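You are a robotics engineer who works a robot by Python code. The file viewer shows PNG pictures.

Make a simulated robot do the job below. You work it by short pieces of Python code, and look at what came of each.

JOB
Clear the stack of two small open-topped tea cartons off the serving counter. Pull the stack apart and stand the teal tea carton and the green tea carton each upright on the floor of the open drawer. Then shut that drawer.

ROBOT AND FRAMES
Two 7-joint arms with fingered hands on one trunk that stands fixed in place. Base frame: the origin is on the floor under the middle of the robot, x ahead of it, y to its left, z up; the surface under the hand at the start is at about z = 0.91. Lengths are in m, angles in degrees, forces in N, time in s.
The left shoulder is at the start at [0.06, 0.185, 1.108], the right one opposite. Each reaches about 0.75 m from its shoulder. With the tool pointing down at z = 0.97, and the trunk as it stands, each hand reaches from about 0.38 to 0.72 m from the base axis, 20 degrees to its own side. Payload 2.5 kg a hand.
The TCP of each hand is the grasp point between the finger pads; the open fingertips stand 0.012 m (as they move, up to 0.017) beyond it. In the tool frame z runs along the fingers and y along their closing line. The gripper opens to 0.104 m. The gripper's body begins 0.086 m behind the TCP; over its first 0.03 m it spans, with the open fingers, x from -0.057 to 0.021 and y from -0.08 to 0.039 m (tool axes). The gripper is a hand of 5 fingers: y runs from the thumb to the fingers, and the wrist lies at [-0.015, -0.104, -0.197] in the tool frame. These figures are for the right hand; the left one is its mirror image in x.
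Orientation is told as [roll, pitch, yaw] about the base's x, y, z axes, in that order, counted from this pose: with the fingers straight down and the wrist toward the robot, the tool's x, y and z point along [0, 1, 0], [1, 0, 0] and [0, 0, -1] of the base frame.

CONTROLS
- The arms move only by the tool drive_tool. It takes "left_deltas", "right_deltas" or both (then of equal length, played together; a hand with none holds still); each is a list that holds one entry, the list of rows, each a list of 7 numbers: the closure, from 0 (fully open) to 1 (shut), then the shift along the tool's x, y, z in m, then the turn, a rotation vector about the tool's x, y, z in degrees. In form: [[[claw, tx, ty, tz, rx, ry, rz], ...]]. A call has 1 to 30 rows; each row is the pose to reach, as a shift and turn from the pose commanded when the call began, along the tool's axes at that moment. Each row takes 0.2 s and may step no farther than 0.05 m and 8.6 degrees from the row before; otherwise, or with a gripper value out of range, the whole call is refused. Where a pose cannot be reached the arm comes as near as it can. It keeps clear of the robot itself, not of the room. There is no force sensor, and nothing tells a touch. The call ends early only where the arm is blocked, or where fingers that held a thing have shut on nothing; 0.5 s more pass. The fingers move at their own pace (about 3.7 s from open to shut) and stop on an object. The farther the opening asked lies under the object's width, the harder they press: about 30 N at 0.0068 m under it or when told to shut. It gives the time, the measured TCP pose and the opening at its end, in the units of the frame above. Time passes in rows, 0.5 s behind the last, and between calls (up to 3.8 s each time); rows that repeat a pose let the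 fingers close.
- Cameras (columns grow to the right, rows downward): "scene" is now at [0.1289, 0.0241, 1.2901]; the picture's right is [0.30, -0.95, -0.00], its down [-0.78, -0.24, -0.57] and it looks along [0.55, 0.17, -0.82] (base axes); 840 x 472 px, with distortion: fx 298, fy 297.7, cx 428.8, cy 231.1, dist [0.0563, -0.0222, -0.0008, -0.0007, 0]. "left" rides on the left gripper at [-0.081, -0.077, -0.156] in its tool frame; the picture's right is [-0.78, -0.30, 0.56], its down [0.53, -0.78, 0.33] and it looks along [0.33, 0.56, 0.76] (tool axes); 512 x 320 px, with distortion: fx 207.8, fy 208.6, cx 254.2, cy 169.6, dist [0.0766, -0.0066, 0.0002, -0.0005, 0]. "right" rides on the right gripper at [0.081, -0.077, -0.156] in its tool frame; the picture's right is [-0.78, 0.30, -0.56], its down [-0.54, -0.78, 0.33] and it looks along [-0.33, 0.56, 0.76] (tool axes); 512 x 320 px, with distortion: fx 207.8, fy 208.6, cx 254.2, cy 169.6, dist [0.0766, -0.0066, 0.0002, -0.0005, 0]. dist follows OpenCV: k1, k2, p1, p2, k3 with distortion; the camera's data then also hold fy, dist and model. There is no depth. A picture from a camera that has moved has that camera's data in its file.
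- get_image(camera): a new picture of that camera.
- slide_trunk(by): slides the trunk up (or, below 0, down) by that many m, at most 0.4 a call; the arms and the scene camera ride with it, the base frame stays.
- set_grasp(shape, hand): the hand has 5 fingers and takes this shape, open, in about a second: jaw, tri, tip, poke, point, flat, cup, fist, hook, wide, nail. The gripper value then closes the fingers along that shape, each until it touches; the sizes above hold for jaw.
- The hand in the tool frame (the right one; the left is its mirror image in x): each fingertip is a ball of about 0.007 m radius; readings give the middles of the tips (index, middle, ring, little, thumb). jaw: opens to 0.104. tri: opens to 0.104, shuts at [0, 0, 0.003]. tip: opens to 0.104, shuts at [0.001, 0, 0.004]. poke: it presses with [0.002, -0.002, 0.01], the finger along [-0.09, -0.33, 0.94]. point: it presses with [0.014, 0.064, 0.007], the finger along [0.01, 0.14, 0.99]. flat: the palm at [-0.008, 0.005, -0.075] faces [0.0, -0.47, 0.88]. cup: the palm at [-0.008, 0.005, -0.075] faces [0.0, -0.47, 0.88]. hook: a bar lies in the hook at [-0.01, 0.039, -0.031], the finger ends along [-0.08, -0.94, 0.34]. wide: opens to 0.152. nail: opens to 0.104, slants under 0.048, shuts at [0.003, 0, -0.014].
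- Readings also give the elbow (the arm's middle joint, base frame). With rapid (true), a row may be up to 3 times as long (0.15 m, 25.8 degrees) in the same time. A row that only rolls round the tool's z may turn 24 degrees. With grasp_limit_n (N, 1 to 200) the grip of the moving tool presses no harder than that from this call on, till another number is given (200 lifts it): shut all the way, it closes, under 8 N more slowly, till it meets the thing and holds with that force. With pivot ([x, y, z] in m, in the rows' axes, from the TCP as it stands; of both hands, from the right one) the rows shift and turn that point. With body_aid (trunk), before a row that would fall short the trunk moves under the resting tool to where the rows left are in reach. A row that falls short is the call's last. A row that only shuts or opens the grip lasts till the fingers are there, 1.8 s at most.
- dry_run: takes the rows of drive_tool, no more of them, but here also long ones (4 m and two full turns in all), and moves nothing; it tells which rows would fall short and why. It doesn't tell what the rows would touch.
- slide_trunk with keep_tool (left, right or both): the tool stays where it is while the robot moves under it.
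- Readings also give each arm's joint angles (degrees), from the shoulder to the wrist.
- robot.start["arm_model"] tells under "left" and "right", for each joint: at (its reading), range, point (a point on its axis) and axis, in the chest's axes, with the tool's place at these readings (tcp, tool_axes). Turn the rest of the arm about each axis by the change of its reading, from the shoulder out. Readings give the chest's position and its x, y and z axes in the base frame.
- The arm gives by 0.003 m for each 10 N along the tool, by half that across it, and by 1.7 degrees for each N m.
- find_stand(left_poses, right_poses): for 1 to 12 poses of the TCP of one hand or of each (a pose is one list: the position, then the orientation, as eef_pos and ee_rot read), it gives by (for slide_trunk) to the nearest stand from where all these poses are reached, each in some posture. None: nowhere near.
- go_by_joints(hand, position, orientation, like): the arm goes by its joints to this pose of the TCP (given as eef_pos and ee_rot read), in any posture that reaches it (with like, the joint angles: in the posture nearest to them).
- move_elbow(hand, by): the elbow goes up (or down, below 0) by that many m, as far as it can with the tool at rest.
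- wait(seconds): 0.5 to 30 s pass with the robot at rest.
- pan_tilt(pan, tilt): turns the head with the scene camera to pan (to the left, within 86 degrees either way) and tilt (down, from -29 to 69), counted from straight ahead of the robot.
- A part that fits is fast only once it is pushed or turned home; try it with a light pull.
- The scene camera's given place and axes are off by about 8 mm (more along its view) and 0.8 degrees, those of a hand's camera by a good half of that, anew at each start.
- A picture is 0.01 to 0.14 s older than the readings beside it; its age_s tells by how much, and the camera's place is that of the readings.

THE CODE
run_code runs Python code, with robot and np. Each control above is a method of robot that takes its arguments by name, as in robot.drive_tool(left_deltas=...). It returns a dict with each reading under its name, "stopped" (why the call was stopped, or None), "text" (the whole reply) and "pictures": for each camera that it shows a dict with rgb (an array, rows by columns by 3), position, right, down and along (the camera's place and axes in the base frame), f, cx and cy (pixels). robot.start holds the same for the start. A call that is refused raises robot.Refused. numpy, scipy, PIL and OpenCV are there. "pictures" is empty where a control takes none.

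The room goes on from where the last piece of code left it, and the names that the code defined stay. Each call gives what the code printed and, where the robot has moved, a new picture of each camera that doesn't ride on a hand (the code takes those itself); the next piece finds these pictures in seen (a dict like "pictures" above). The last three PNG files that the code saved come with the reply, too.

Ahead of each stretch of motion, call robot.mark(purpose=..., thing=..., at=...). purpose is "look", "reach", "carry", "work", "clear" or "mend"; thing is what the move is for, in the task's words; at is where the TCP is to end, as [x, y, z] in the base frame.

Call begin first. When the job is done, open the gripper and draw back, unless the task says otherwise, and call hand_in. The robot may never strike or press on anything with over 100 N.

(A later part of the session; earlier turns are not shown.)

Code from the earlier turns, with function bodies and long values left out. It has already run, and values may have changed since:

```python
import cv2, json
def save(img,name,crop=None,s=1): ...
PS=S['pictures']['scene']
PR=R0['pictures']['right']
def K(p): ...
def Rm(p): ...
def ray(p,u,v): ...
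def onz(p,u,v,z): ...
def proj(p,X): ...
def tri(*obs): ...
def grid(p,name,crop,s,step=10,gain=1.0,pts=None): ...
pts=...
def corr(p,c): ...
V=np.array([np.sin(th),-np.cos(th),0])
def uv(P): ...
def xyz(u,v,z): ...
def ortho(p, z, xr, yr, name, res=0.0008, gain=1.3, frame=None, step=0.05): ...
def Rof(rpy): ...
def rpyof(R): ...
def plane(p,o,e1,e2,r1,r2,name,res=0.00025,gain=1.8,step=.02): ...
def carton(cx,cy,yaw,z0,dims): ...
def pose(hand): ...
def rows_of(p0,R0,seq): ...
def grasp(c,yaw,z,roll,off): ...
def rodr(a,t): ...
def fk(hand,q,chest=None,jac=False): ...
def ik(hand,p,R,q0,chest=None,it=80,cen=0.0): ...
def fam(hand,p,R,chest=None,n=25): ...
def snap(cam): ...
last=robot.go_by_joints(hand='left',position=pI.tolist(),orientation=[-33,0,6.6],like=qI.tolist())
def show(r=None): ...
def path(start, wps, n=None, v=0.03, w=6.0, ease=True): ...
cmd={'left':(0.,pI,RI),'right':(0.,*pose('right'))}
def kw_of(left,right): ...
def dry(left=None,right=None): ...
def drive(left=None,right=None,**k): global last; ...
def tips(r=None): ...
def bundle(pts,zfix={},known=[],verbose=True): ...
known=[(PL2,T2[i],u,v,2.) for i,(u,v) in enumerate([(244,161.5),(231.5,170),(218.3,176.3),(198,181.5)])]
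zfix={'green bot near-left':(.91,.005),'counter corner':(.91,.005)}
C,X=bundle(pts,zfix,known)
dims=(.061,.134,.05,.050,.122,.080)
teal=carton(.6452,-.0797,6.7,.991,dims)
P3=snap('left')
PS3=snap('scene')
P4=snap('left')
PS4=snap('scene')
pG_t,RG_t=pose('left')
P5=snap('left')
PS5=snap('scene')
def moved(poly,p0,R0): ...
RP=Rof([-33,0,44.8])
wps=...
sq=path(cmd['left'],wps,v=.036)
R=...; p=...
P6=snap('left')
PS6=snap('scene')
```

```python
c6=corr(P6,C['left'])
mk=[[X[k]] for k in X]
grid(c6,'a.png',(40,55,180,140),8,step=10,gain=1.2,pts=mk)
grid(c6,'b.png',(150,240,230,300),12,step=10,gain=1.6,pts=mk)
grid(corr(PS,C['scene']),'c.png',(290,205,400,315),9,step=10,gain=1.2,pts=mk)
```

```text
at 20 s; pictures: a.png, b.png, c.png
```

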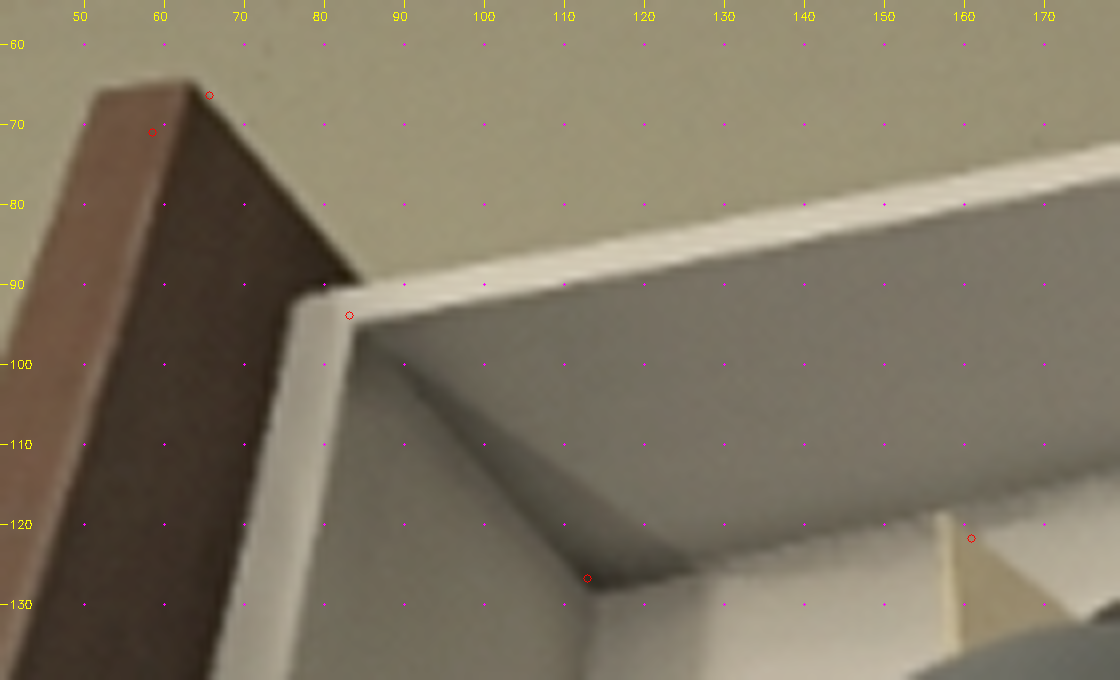

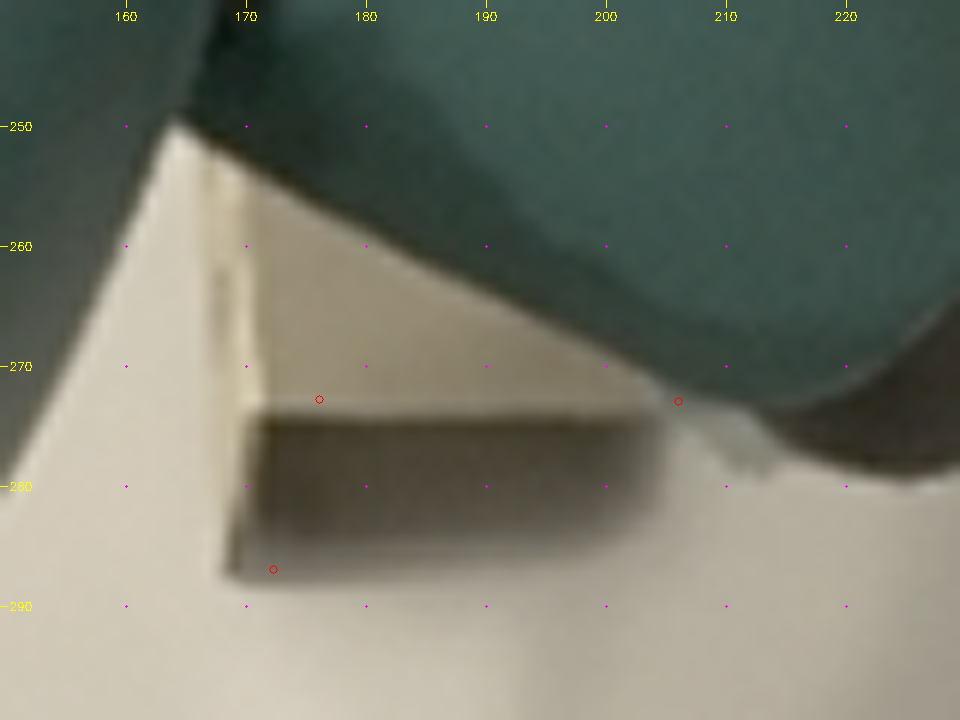

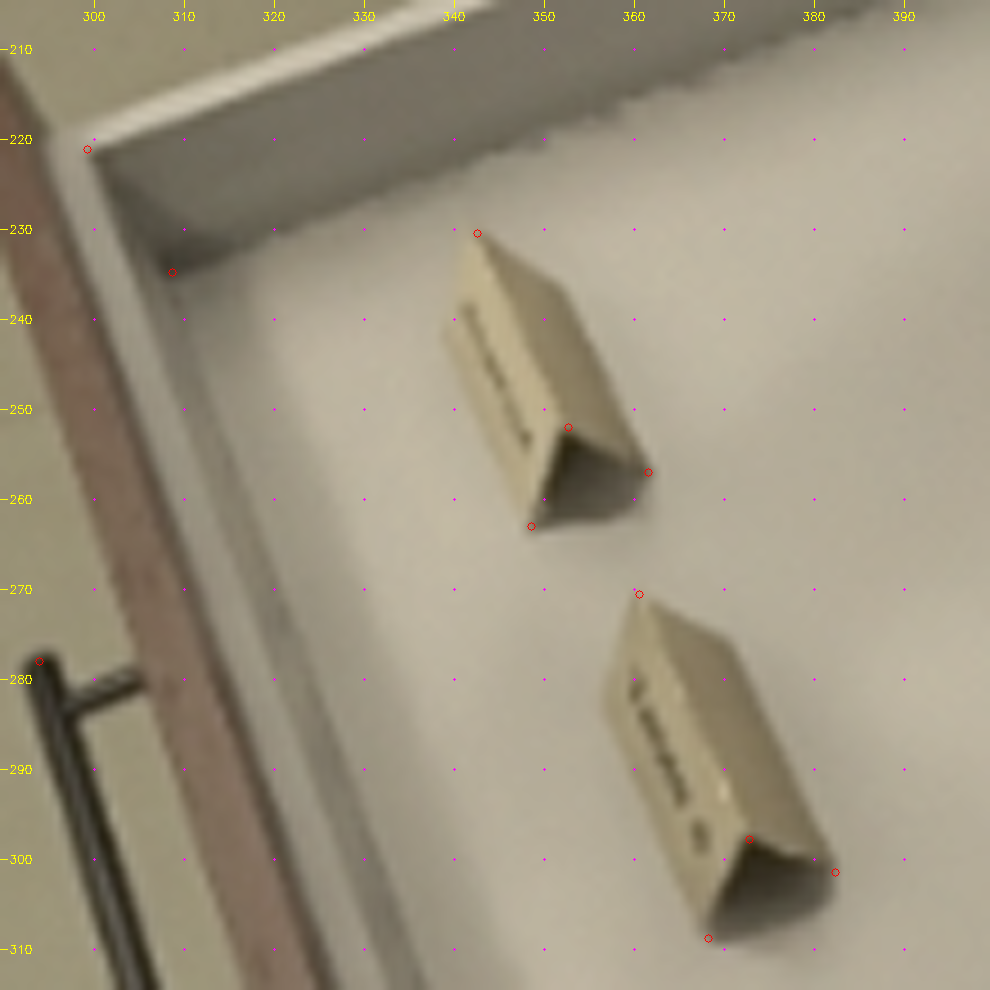

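```python
add={'floor corner':[(P6,114,128.5)],'card2 foot near front':[(P6,168.3,287.5)],'card2 foot near back':[(P6,204.7,273.5)],'card2 ridge near':[(P6,171,273.7)],
'wall top inner corner':[(P6,83.8,95)],'front top far outer':[(P6,51.5,66)],'front top far inner':[(P6,63.3,64.5)],'card1 ridge far':[(P6,157.5,118.5)],'h2 far':[(P6,319.5,28)],'h2 near':[(P6,485,168.5)]}
for k in add: pts[k]=pts[k]+add[k]
pts['floor corner'][0]=(PS,308.5,236)
C,X=bundle(pts,zfix,known)
```

```text
scene [ 0.0052 -0.0022  0.0062] [0.2165 0.7143 0.2691]
left [ 0.0023 -0.0017 -0.0005] [-0.5169  0.2835  0.422 ]
right [-0.0004  0.0015 -0.0029] [-0.0867 -0.0415 -0.0283]
teal top near-left [ 0.613  -0.0219  1.0725] [0.4196 0.4475] [[-0.0, -0.1], [-0.3, 0.3], [0.1, -0.1], [0.1, 0.5], [-0.1, -0.5]]
teal top far-left [ 0.6621 -0.0167  1.0721] [0.4581 0.4784] [[-0.1, -0.1], [-0.2, 0.1], [-0.1, -0.3], [-0.2, 0.5], [0.2, -0.3]]
teal top near-right [ 0.6267 -0.1427  1.0696] [0.3442 0.5428] [[-0.2, 0.1], [-0.2, -0.1], [0.4, 0.1], [-0.1, -0.3]]
teal top far-right [ 0.6776 -0.1381  1.0696] [0.3835 0.5755] [[0.2, -0.1], [0.2, 0.3], [0.5, 0.5], [-0.8, -0.2]]
teal mid near-left [ 0.608  -0.0163  1.0421] [0.4199 0.44  ] [[-0.1, -0.0], [-0.1, 0.3], [-0.1, -0.0], [0.1, -0.2]]
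teal bot near-left [ 0.6077 -0.0149  0.9932] [0.4208 0.4388] [[-0.3, 0.0], [0.4, -0.0], [0.1, -0.5], [-0.4, 0.5]]
green bot near-left [ 0.5974 -0.0498  0.9121] [0.3888 0.4563] [[-0.0, 0.2], [0.1, 0.0], [0.1, -0.2], [-0.4, 0.2]]
green mid near-left [ 0.5957 -0.0491  0.9603] [0.3881 0.4546] [[0.8, 0.6], [-0.6, -1.0], [0.1, -0.1]]
green top near-left [ 0.605  -0.053   0.9905] [0.3919 0.4639] [[0.6, -0.0], [0.3, -0.8], [-0.3, 0.8], [0.5, 0.4]]
bottle cap [ 0.5227 -0.1392  1.1268] [0.2728 0.467 ] [[-0.5, -0.2], [0.5, 0.4]]
counter corner [ 0.3748 -0.0898  0.9065] [0.2027 0.3278] [[0.4, -0.0], [-0.3, -0.2]]
front top far outer [0.5582 0.5986 0.5852] [ 0.8179 -0.0315] [[-0.2, -0.3], [0.3, -0.1], [-0.0, 0.1]]
front top far inner [0.5695 0.5868 0.5851] [ 0.8176 -0.0151] [[0.0, 0.1], [-0.1, -0.2], [-0.0, 0.0]]
handle far [0.3892 0.4832 0.5222] [ 0.6167 -0.0687] [[-0.2, 0.1], [0.1, -0.2]]
handle near [0.2492 0.3461 0.5183] [ 0.4207 -0.07  ] [[0.0, -0.0], [-0.0, 0.1]]
h2 far [0.6744 0.2058 0.6603] [0.6236 0.3292] [[0.0, 0.2], [-0.1, -0.1], [-0.0, -0.0]]
h2 near [0.5314 0.0641 0.6604] [0.4222 0.329 ] [[0.3, 0.4], [0.2, 0.2], [-0.0, -0.2]]
h1 near [0.5311 0.0645 0.8069] [0.4223 0.3284] [[0.1, -0.0], [-0.0, 0.1]]
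h1 far [0.6773 0.2053 0.8022] [0.6253 0.3316] [[-0.2, 0.1], [0.1, -0.3]]
wall top inner corner [0.5491 0.5489 0.5545] [ 0.7764 -0.0026] [[-0.2, 0.7], [-0.1, -0.5], [0.0, -0.2]]
floor corner [0.5483 0.5418 0.4822] [0.7708 0.0018] [[0.5, -0.1], [-0.3, 0.9], [0.0, -0.1]]
card1 ridge far [0.569  0.4212 0.5367] [0.7005 0.1021] [[0.0, -0.5], [0.2, 0.1], [-0.0, 0.2]]
card1 ridge near [0.5114 0.3631 0.5263] [0.6187 0.1027] [[0.1, -0.0], [-0.1, 0.1]]
card1 foot near front [0.4958 0.3798 0.4777] [0.6194 0.0798] [[0.0, -0.0], [-0.0, 0.0]]
card1 foot near back [0.5268 0.3506 0.4774] [0.6208 0.1224] [[-0.1, 0.0], [0.1, -0.1]]
card2 ridge far [0.4569 0.3111 0.5372] [0.5434 0.1012] [[-0.2, 0.1], [0.1, -0.2]]
card2 ridge near [0.3952 0.2499 0.531 ] [0.4566 0.1012] [[0.2, -0.6], [-0.2, 0.9], [0.1, 0.1]]
card2 foot near front [0.3797 0.2651 0.4789] [0.4563 0.0795] [[-0.4, -0.3], [-0.1, -0.0], [0.2, 0.2]]
card2 foot near back [0.4115 0.2353 0.4742] [0.4578 0.123 ] [[0.4, -0.0], [-0.1, 0.4], [-0.1, -0.1]]
roller end [0.2915 0.185  0.5082] [0.3372 0.0742] [[-0.1, 0.0], [0.0, -0.1]]
roller neck [0.3694 0.1086 0.5051] [0.3386 0.1832] [[-0.3, 0.1], [0.1, -0.4]]
roller tip [0.4434 0.034  0.5099] [0.3386 0.2883] [[-0.2, -0.3], [-0.2, 0.1], [0.3, 0.6]]
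at 20 s; pictures: none, as the robot has not moved
```

```python
pP=xyz(.468,.213,.528)
robot.mark(purpose='carry',thing='teal tea carton',at=pP.tolist())
sq=path(cmd['left'],[(1,pP+[0,0,.03],RP),(1,pP+[0,0,.004],RP)],n=6)+[(1,pP+[0,0,.002],RP),(1,pP,RP)]
dry(sq)
drive(sq)
P7=snap('left');PS7=snap('scene')
grid(corr(P7,C['left']),'a.png',(120,60,460,320),4,step=20,gain=1.3,pts=moved(teal,pG_t,RG_t))
grid(corr(PS7,C['scene']),'b.png',(320,300,480,460),6,step=20,gain=1.3)
def shift(Pa,Pb,box):
    a=cv2.cvtColor(Pa['rgb'],cv2.COLOR_RGB2GRAY).astype(np.float32);b=cv2.cvtColor(Pb['rgb'],cv2.COLOR_RGB2GRAY).astype(np.float32)
    x0,y0,x1,y1=box;up=lambda i:cv2.resize(i,None,fx=4,fy=4,interpolation=cv2.INTER_CUBIC)
    m=cv2.matchTemplate(up(b[y0-8:y1+8,x0-8:x1+8]),up(a[y0:y1,x0:x1]),cv2.TM_CCOEFF_NORMED);_,s,_,l=cv2.minMaxLoc(m);return np.array(l)/4-8,round(s,2)
print([shift(P6,P7,b) for b in((305,142,338,168),(330,185,362,215),(260,215,300,240))])
```

```text
every row is in reach
left fingertips at the last pose, as now bent (base frame): [[0.51, 0.197, 0.528], [0.501, 0.207, 0.519], [0.489, 0.218, 0.513], [0.479, 0.234, 0.515], [0.453, 0.148, 0.525]]
left error [0.0011 0.0005 0.0013] [-0.1  0.1  0.3]
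stopped None
t 22.0
left_eef_pos [0.4833, 0.1791, 0.5293]
left_ee_rot [-33.0, 0.1, 45.1]
left_gripper_width 0.0617
left_fingertips [[-0.0053, 0.0337, 0.0038], [0.0104, 0.0336, 0.004], [0.0276, 0.0332, 0.0005], [0.0412, 0.0351, -0.0122], [-0.0014, -0.0417, 0.0032]]
left_joint angles [21.6, 21.5, -63.1, 47.8, -37.3, -28.9, 153.3]
left_elbow [0.1614, 0.2712, 0.8728]
right_eef_pos [0.41, -0.3303, 1.2002]
right_elbow [0.1619, -0.4125, 1.2122]
chest position [0.004, -0.001, 1.1079]
[(array([-0.75, -2.75]), 0.99), (array([ 0.  , -3.75]), 0.94), (array([-1.  , -1.25]), 0.98)]
at 22 s; pictures: scene, a.png, b.png
```

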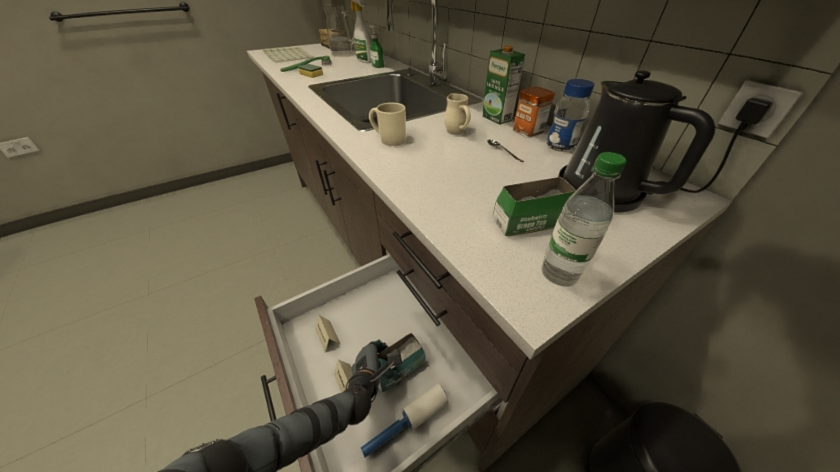

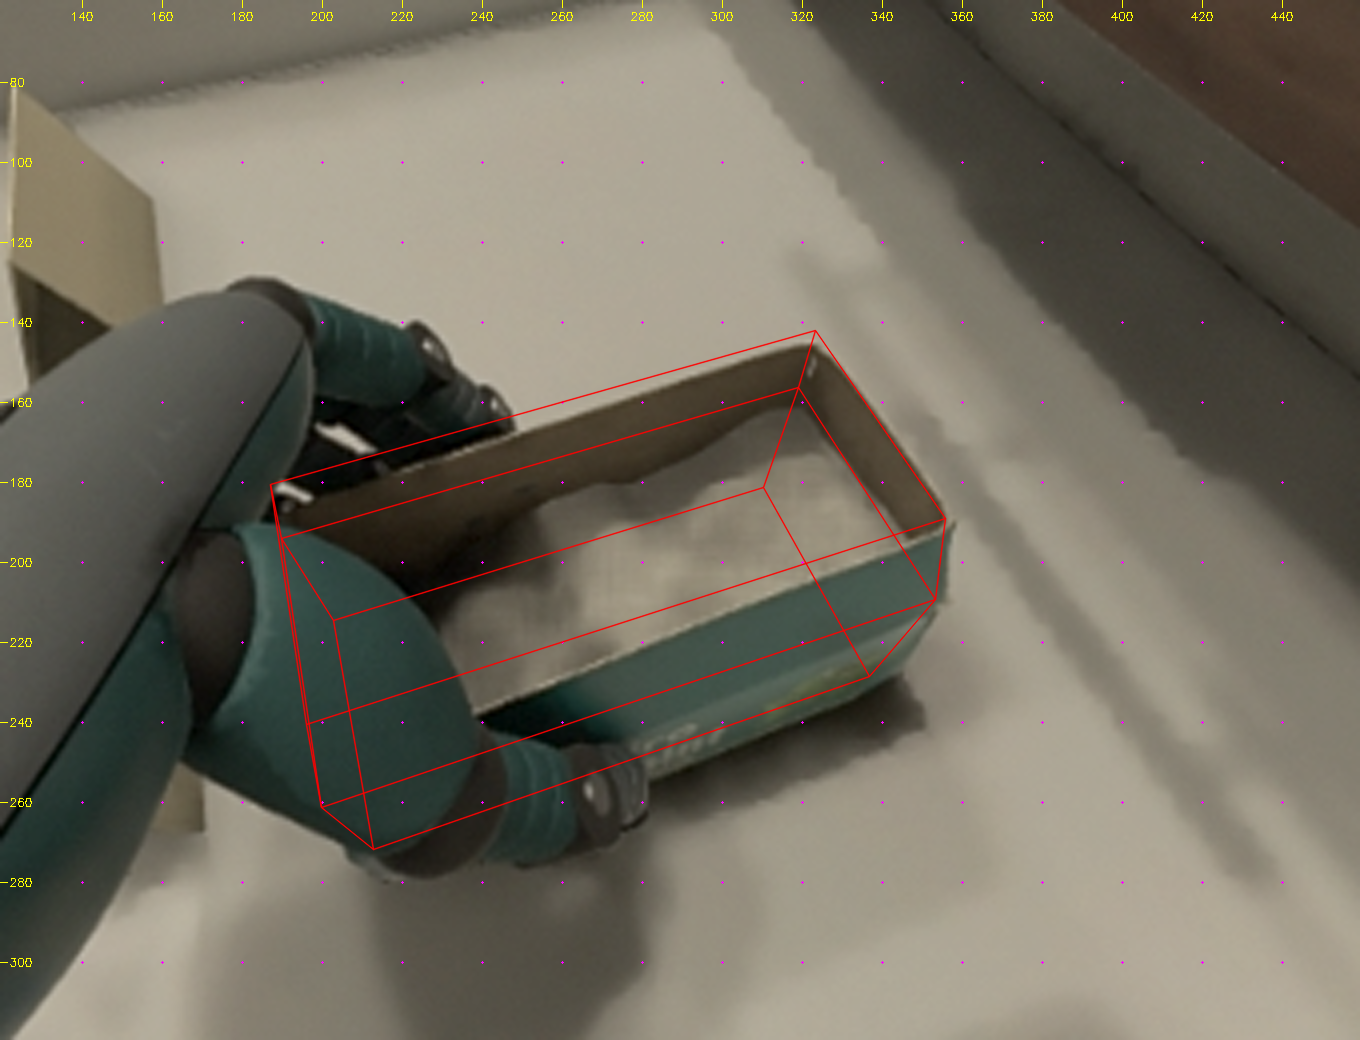

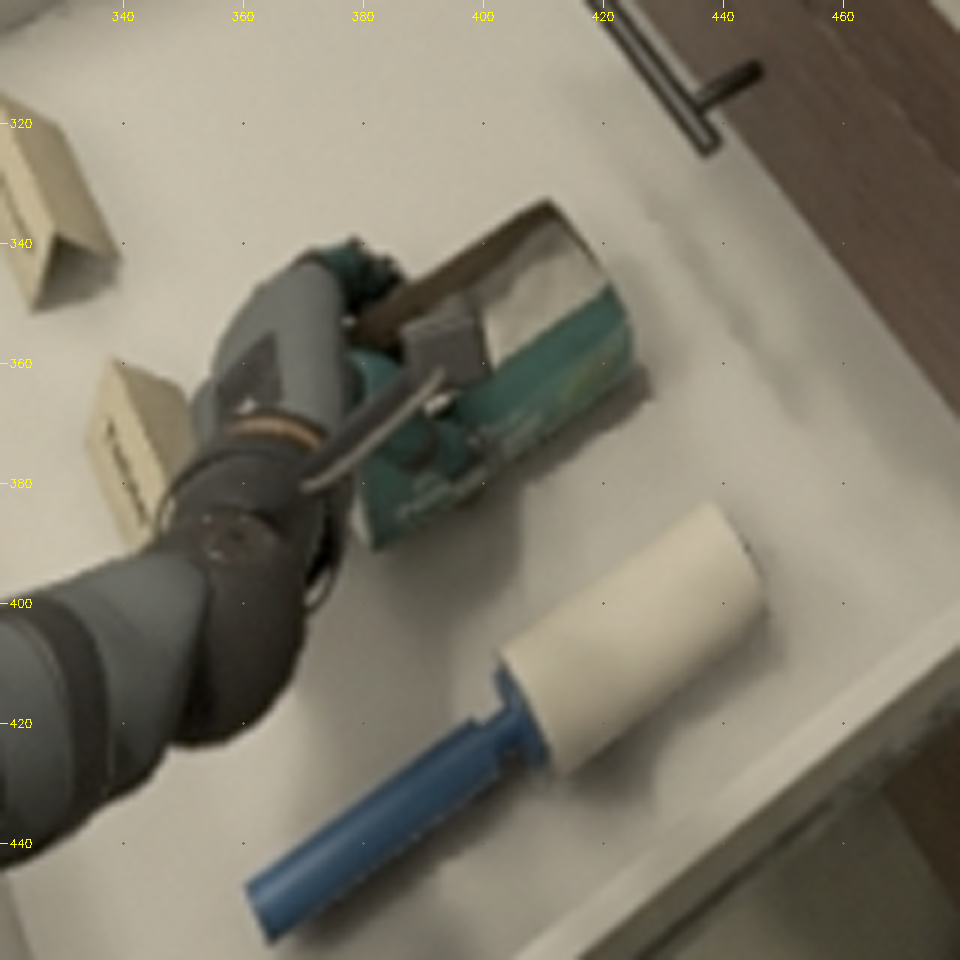

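```python
cS7=corr(PS7,C['scene'])
green=carton(.654,-.0965,26,.911,dims)
grid(cS7,'a.png',(480,145,640,250),8,step=10,gain=1.4,pts=green)
grid(corr(PS3,C['scene']),'b.png',(480,10,640,200),5,step=10,gain=1.6,pts=[[P3['position']],[X['bottle cap']]])
grid(corr(PR,C['right']),'c.png',(135,75,265,205),7,gain=1.4,pts=green)
```

```text
at 22 s; pictures: a.png, b.png, c.png
```

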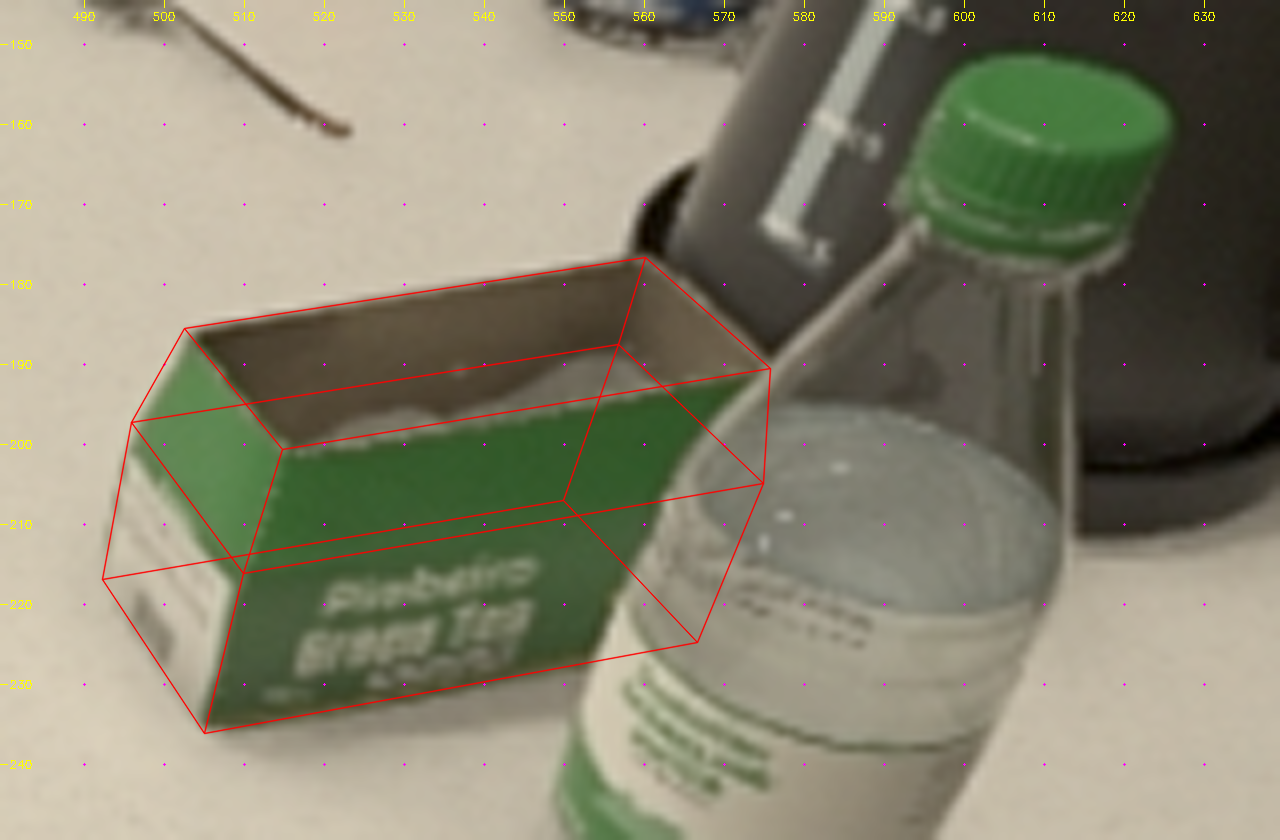

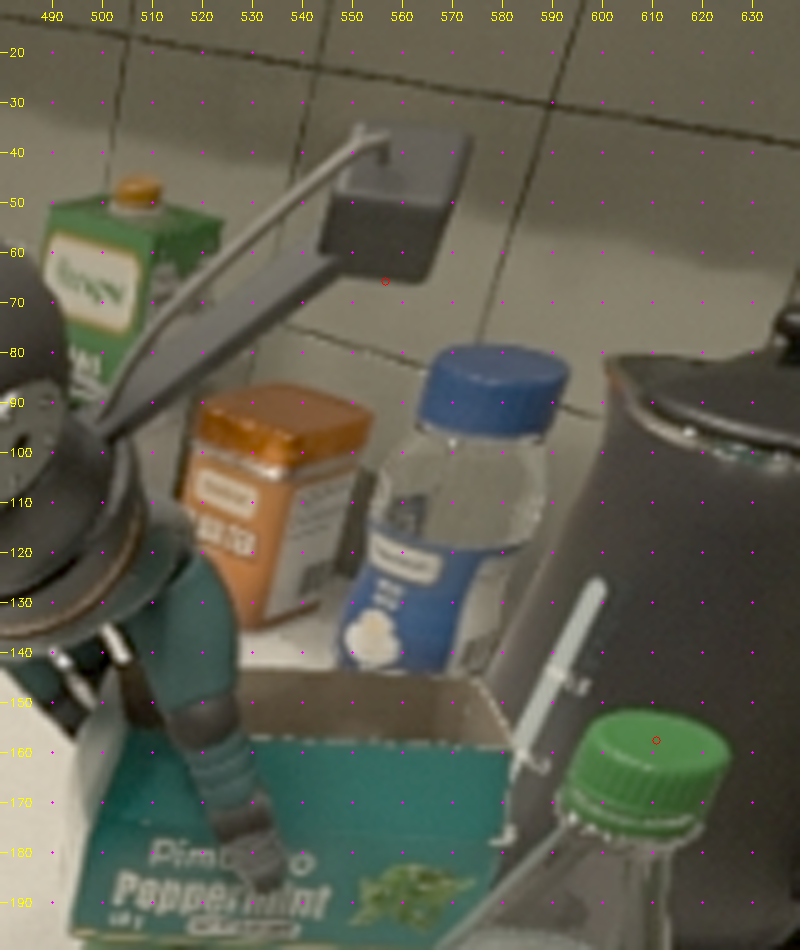

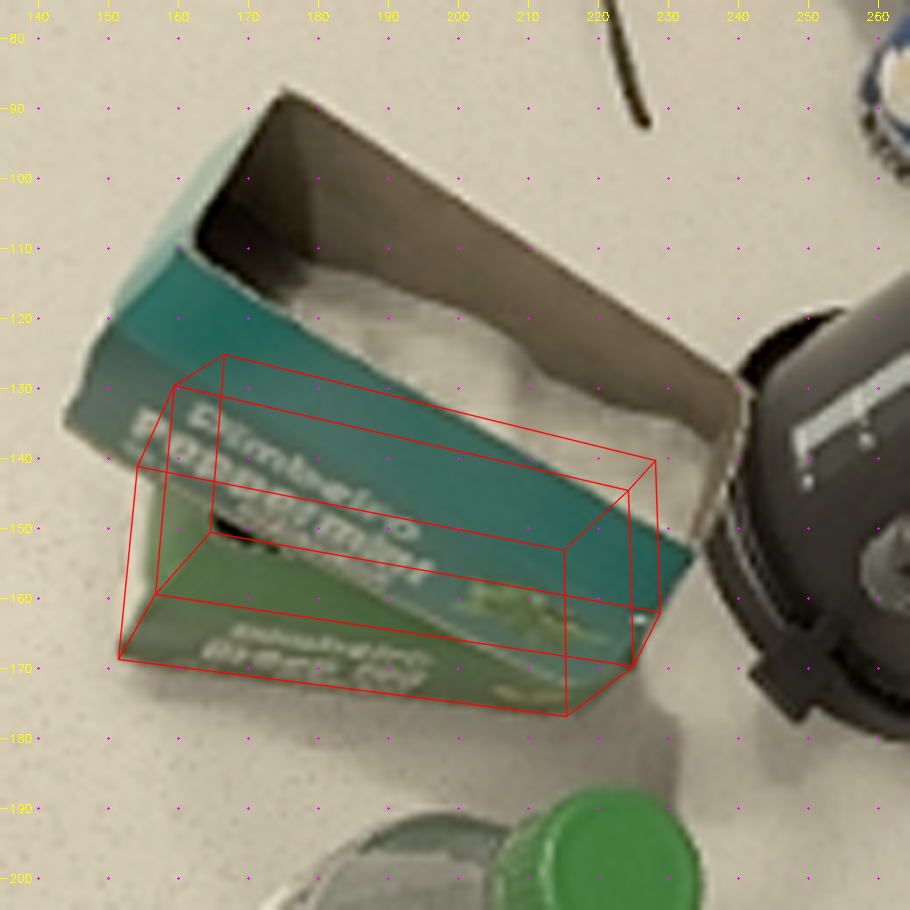

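```python
pG2,RG2=grasp((.6535,-.0967),26,.960,-40,.018)
pre2=pG2-RG2[:,2]*.062
g,p,R=cmd['left']
st=(.15,p,R)
s1=[st]+path(st,[(.15,xyz(.468,.198,.585),RP),(.12,xyz(.485,.18,.76),Rof([-34,0,44])),(.12,xyz(.50,.21,.95),Rof([-37,0,40])),(.12,xyz(.47,.34,1.035),Rof([-40,0,31])),(.12,pre2,RG2)],v=.04)
print(len(s1),pre2,uv(pre2))
for g_,p_,R_ in s1+[(0,pG2,RG2)]:
    cam=p_+R_@[-.085,-.083,-.165];w=p_+R_@[.015,-.104,-.197]
    print(uv(p_).round(3),'cam-cap %.3f wrist-cap %.3f'%(np.linalg.norm(cam-X['bottle cap']),np.linalg.norm(w-X['bottle cap'])))
dry(s1+[(0,pG2,RG2)])
```

```text
22 [ 0.6281 -0.0447  1.0075] [0.4142 0.4743 1.0075]
[0.469 0.213 0.529] cam-cap 0.507 wrist-cap 0.584
[0.468 0.209 0.542] cam-cap 0.499 wrist-cap 0.577
[0.467 0.201 0.568] cam-cap 0.483 wrist-cap 0.564
[0.47  0.195 0.605] cam-cap 0.459 wrist-cap 0.543
[0.475 0.19  0.643] cam-cap 0.438 wrist-cap 0.524
[0.48  0.185 0.682] cam-cap 0.418 wrist-cap 0.507
[0.483 0.182 0.72 ] cam-cap 0.400 wrist-cap 0.491
[0.485 0.18  0.758] cam-cap 0.383 wrist-cap 0.476
[0.486 0.181 0.797] cam-cap 0.367 wrist-cap 0.461
[0.488 0.186 0.839] cam-cap 0.352 wrist-cap 0.447
[0.492 0.192 0.88 ] cam-cap 0.341 wrist-cap 0.435
[0.496 0.2   0.917] cam-cap 0.334 wrist-cap 0.426
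[0.5   0.209 0.948] cam-cap 0.330 wrist-cap 0.419
[0.5   0.227 0.976] cam-cap 0.321 wrist-cap 0.408
[0.494 0.258 1.003] cam-cap 0.301 wrist-cap 0.385
[0.484 0.296 1.024] cam-cap 0.276 wrist-cap 0.355
[0.472 0.333 1.035] cam-cap 0.248 wrist-cap 0.324
[0.461 0.367 1.035] cam-cap 0.219 wrist-cap 0.293
[0.447 0.401 1.032] cam-cap 0.188 wrist-cap 0.259
[0.432 0.436 1.024] cam-cap 0.154 wrist-cap 0.223
[0.42  0.462 1.014] cam-cap 0.128 wrist-cap 0.195
[0.414 0.474 1.007] cam-cap 0.114 wrist-cap 0.181
[0.401 0.512 0.96 ] cam-cap 0.068 wrist-cap 0.143
every row is in reach
left fingertips at the last pose, as now bent (base frame): [[0.676, -0.072, 0.96], [0.671, -0.061, 0.95], [0.663, -0.047, 0.942], [0.657, -0.03, 0.942], [0.606, -0.102, 0.958]]
at 22 s; pictures: scene
```

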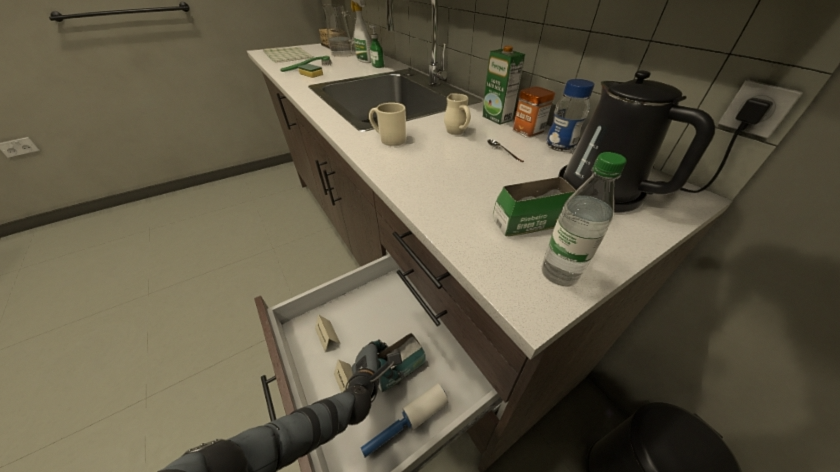

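```python
robot.mark(purpose='clear',thing='teal tea carton',at=cmd['left'][1].tolist())
drive(s1[:1])
P8=snap('left')
assert last['left_gripper_width']>.08
robot.mark(purpose='reach',thing='green tea carton',at=pG2.tolist())
drive(s1[1:])
P9=snap('left');PS9=snap('scene')
grid(corr(P9,C['left']),'a.png',(140,80,440,320),4,step=20,gain=1.4,pts=green)
grid(corr(PS9,C['scene']),'b.png',(240,0,680,472),2,step=20,gain=1.4)
```

```text
left error [0.0001 0.0003 0.0004] [0. 0. 0.]
stopped None
t 23.5
left_eef_pos [0.4834, 0.1794, 0.5297]
left_ee_rot [-33.0, 0.1, 45.1]
left_gripper_width 0.0891
left_fingertips [[-0.006, 0.0512, 0.0039], [0.011, 0.0514, 0.0036], [0.0278, 0.0516, 0.0019], [0.0433, 0.0522, -0.0154], [-0.0009, -0.0518, 0.0034]]
left_joint angles [21.6, 21.6, -63.2, 47.9, -37.2, -28.9, 153.2]
left_elbow [0.1621, 0.2711, 0.8688]
right_eef_pos [0.4099, -0.3303, 1.2003]
right_elbow [0.1619, -0.4125, 1.2122]
chest position [0.0038, -0.001, 1.108]
left error [-0.0033 -0.0011  0.0004] [-0.  -0.2 -0.1]
stopped None
t 28.7
left_eef_pos [0.6248, -0.0458, 1.0079]
left_ee_rot [-40.1, -0.2, 25.9]
left_gripper_width 0.0924
left_fingertips [[-0.0062, 0.053, 0.0044], [0.0109, 0.0526, 0.0043], [0.0274, 0.0532, 0.0007], [0.0418, 0.0507, -0.0161], [0.0002, -0.0532, 0.0027]]
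left_joint angles [77.1, 12.5, -60.3, 77.4, 35.5, -72.2, 95.8]
left_elbow [0.3242, 0.2252, 1.0568]
right_eef_pos [0.4092, -0.3313, 1.2006]
right_elbow [0.1622, -0.4141, 1.2153]
chest position [0.0038, -0.0016, 1.1089]
at 29 s; pictures: scene, a.png, b.png
```

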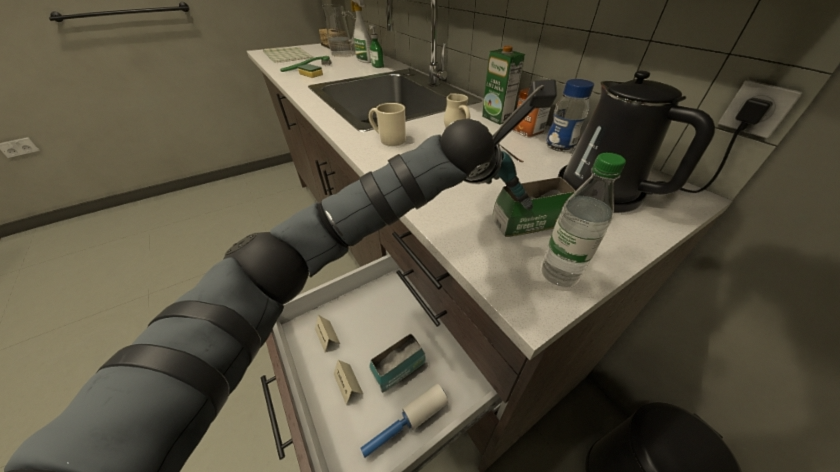

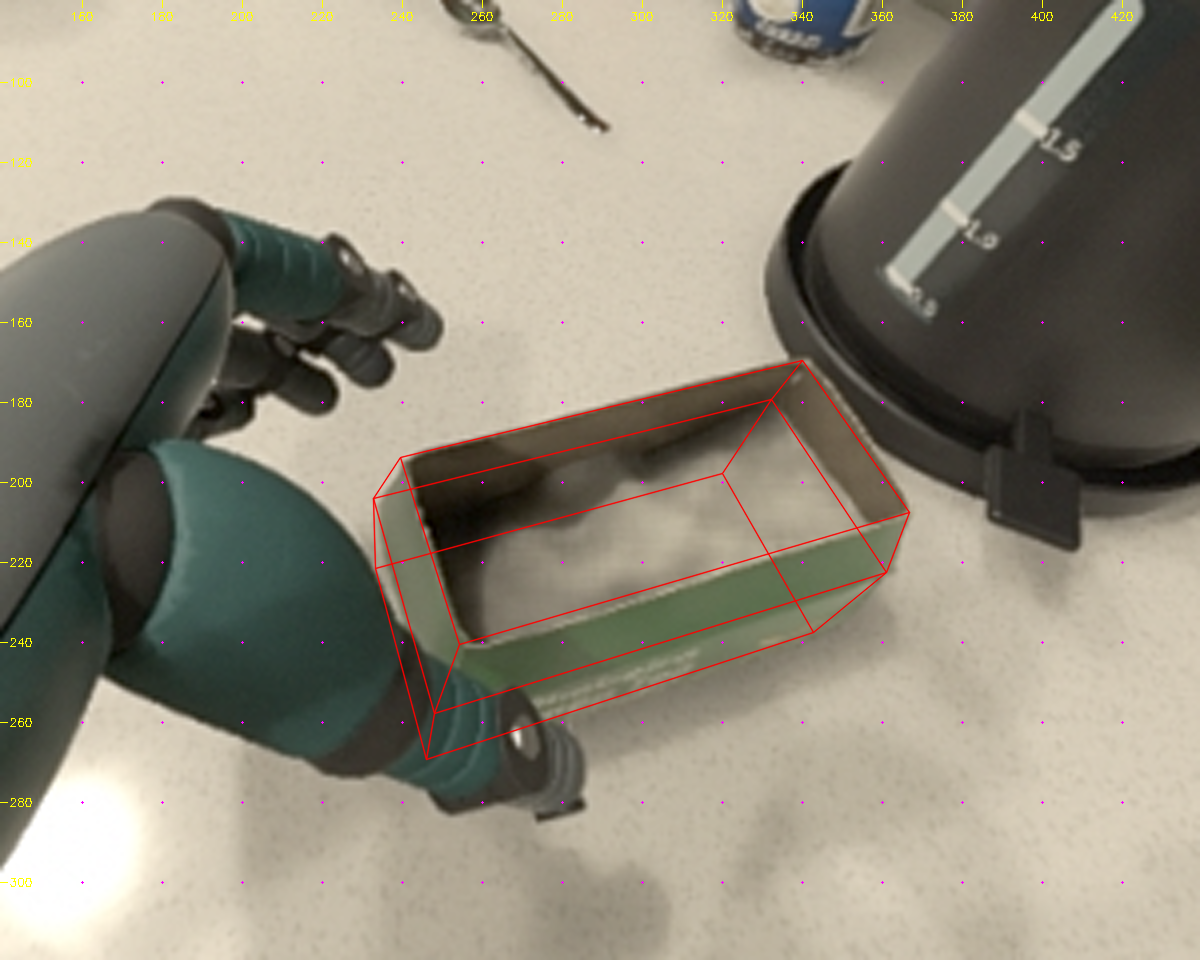

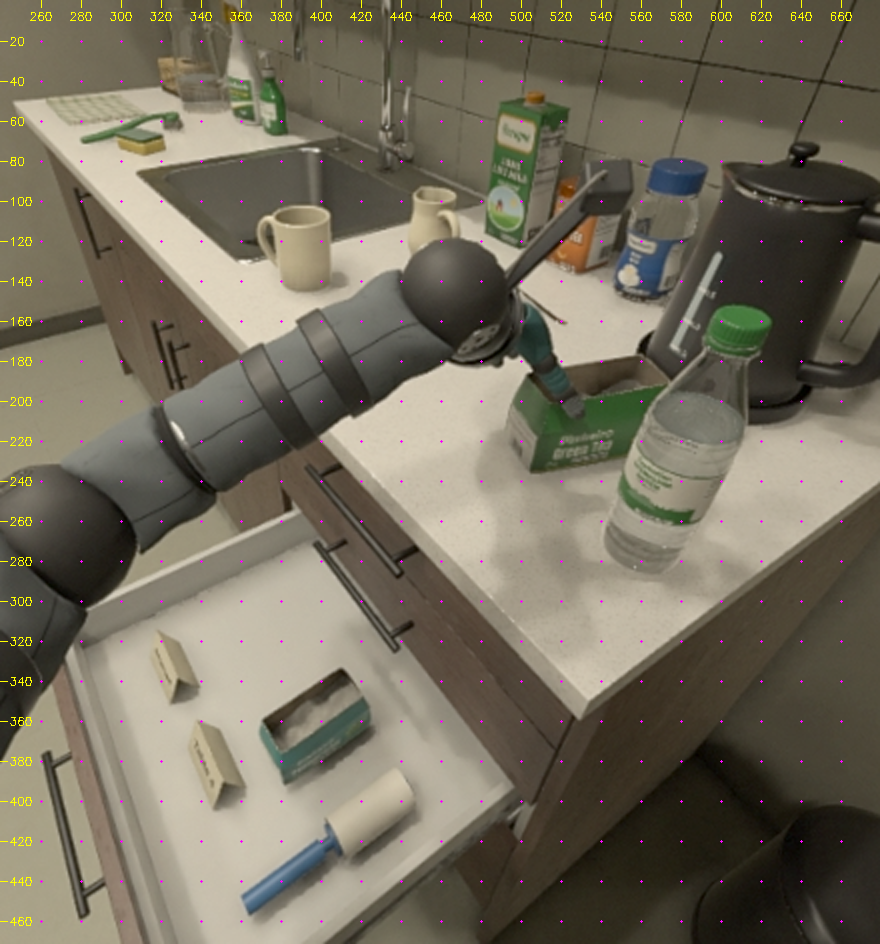

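```python
pG2,RG2=grasp((.6555,-.0958),26,.960,-40,.018)
robot.mark(purpose='reach',thing='green tea carton',at=pG2.tolist())
drive(path(cmd['left'],[(.2,pG2,RG2)],n=6))
P10=snap('left');PS10=snap('scene')
grid(corr(P10,C['left']),'a.png',(140,80,440,320),3,step=20,gain=1.4,pts=green)
grid(corr(PS10,C['scene']),'b.png',(440,90,660,300),4,step=20,gain=1.4,pts=green)
```

```text
left error [ 0.002   0.0017 -0.0005] [0.  0.2 0.3]
stopped None
t 30.4
left_eef_pos [0.6496, -0.0779, 0.9595]
left_ee_rot [-39.9, 0.2, 26.3]
left_gripper_width 0.0839
left_fingertips [[-0.0054, 0.0479, 0.0036], [0.0103, 0.0488, 0.0045], [0.0285, 0.05, -0.0001], [0.0423, 0.0461, -0.0141], [-0.0007, -0.0481, 0.003]]
left_joint angles [74.4, 3.9, -62.6, 63.2, 30.7, -63.7, 95.8]
left_elbow [0.324, 0.186, 1.0464]
right_eef_pos [0.4091, -0.3313, 1.2007]
right_elbow [0.16, -0.4148, 1.2109]
chest position [0.0039, -0.0019, 1.1089]
at 30 s; pictures: scene, a.png, b.png
```

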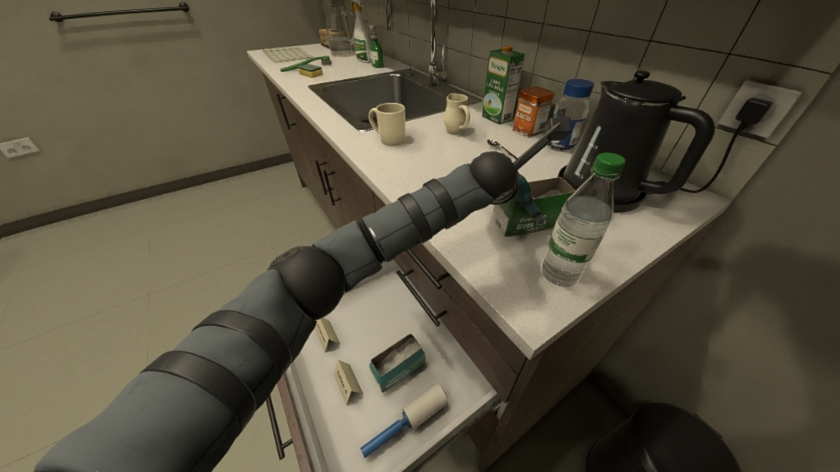

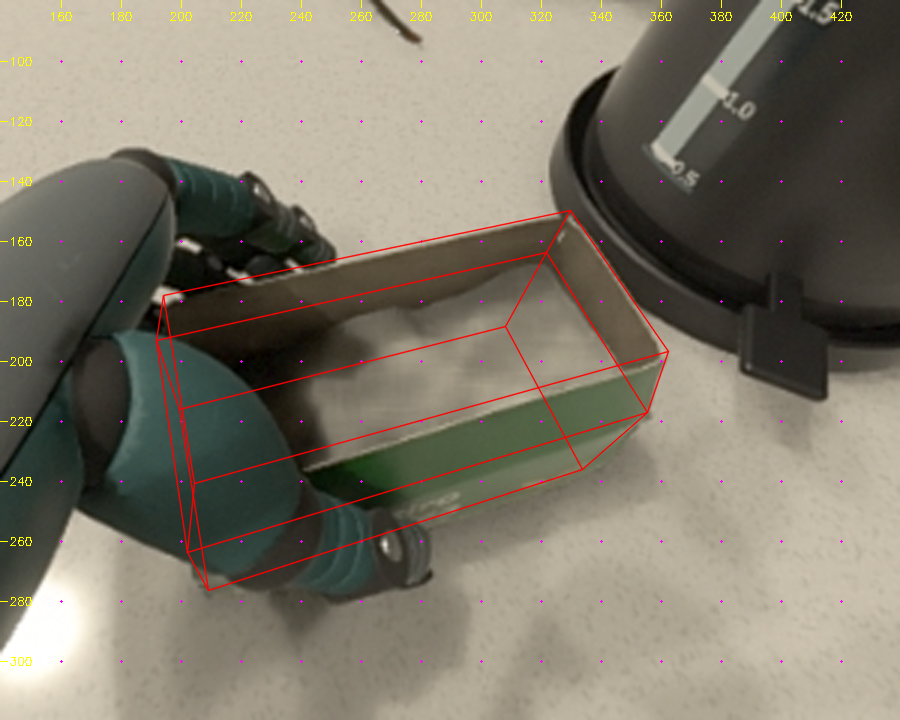

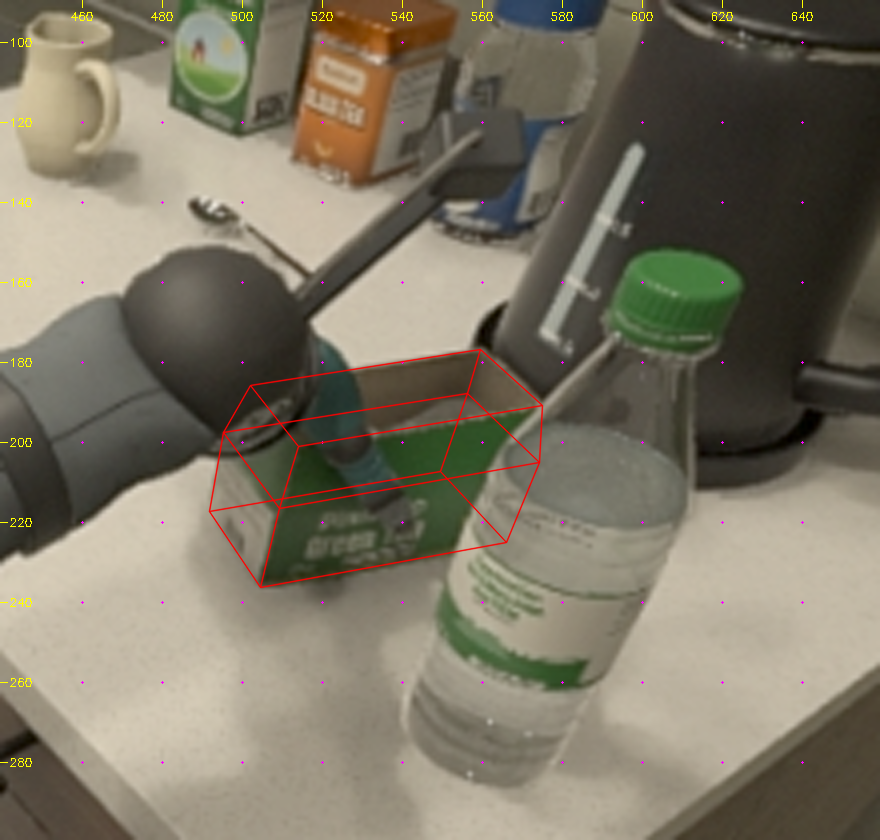

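```python
g,p,R=cmd['left']
drive([(1.,p,R)],grasp_limit_n=8)
pG_g,RG_g=pose('left');P11=snap('left')
assert .054<last['left_gripper_width']<.07
pP2=xyz(.605,.215,.528);RP2=Rof([-40,0,44.8])
robot.mark(purpose='carry',thing='green tea carton',at=pP2.tolist())
g,p,R=cmd['left']
drive(path(cmd['left'],[(1,p+[0,.004,.022],R),(1,p+[-.012,.055,.05],R)],n=6))
P12=snap('left');PS12=snap('scene')
grid(corr(P12,C['left']),'a.png',(140,80,440,320),3,step=20,gain=1.4,pts=moved(green,pG_g,RG_g))
grid(corr(PS12,C['scene']),'b.png',(420,60,660,300),4,step=20,gain=1.4,pts=moved(green,pG_g,RG_g))
print([shift(P11,P12,b) for b in((310,145,340,170),(335,190,365,215),(260,215,300,240))])
```

```text
left error [-0.0002 -0.0003  0.    ] [ 0.1  0.  -0.1]
stopped None
t 32.6
left_eef_pos [0.6494, -0.0782, 0.9595]
left_ee_rot [-39.8, 0.2, 26.2]
left_gripper_width 0.0607
left_fingertips [[-0.0061, 0.0304, 0.0046], [0.0112, 0.031, 0.0047], [0.0277, 0.0307, -0.0004], [0.0422, 0.042, -0.0123], [0.0001, -0.0452, 0.0026]]
left_joint angles [74.4, 3.9, -62.7, 63.3, 30.7, -63.6, 95.8]
left_elbow [0.324, 0.186, 1.0464]
right_eef_pos [0.4092, -0.3315, 1.2006]
right_elbow [0.1628, -0.4158, 1.2154]
chest position [0.0039, -0.0019, 1.1089]
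left error [-0.0012 -0.0005 -0.0005] [-0.1 -0.   0.2]
stopped None
t 34.2
left_eef_pos [0.6362, -0.0237, 1.009]
left_ee_rot [-39.9, 0.2, 26.4]
left_gripper_width 0.0605
left_fingertips [[-0.0061, 0.0304, 0.0046], [0.0112, 0.031, 0.0047], [0.0277, 0.0307, -0.0004], [0.0422, 0.042, -0.0123], [0.0001, -0.0452, 0.0026]]
left_joint angles [77.6, 14.4, -59.2, 75.5, 37.8, -71.1, 92.8]
left_elbow [0.3221, 0.2365, 1.0607]
right_eef_pos [0.4093, -0.3314, 1.2007]
right_elbow [0.1616, -0.4139, 1.2133]
chest position [0.0057, -0.001, 1.1073]
[(array([-8.  ,  2.75]), 0.62), (array([-0.5,  1. ]), 0.99), (array([0., 0.]), 0.99)]
at 34 s; pictures: scene, a.png, b.png
```

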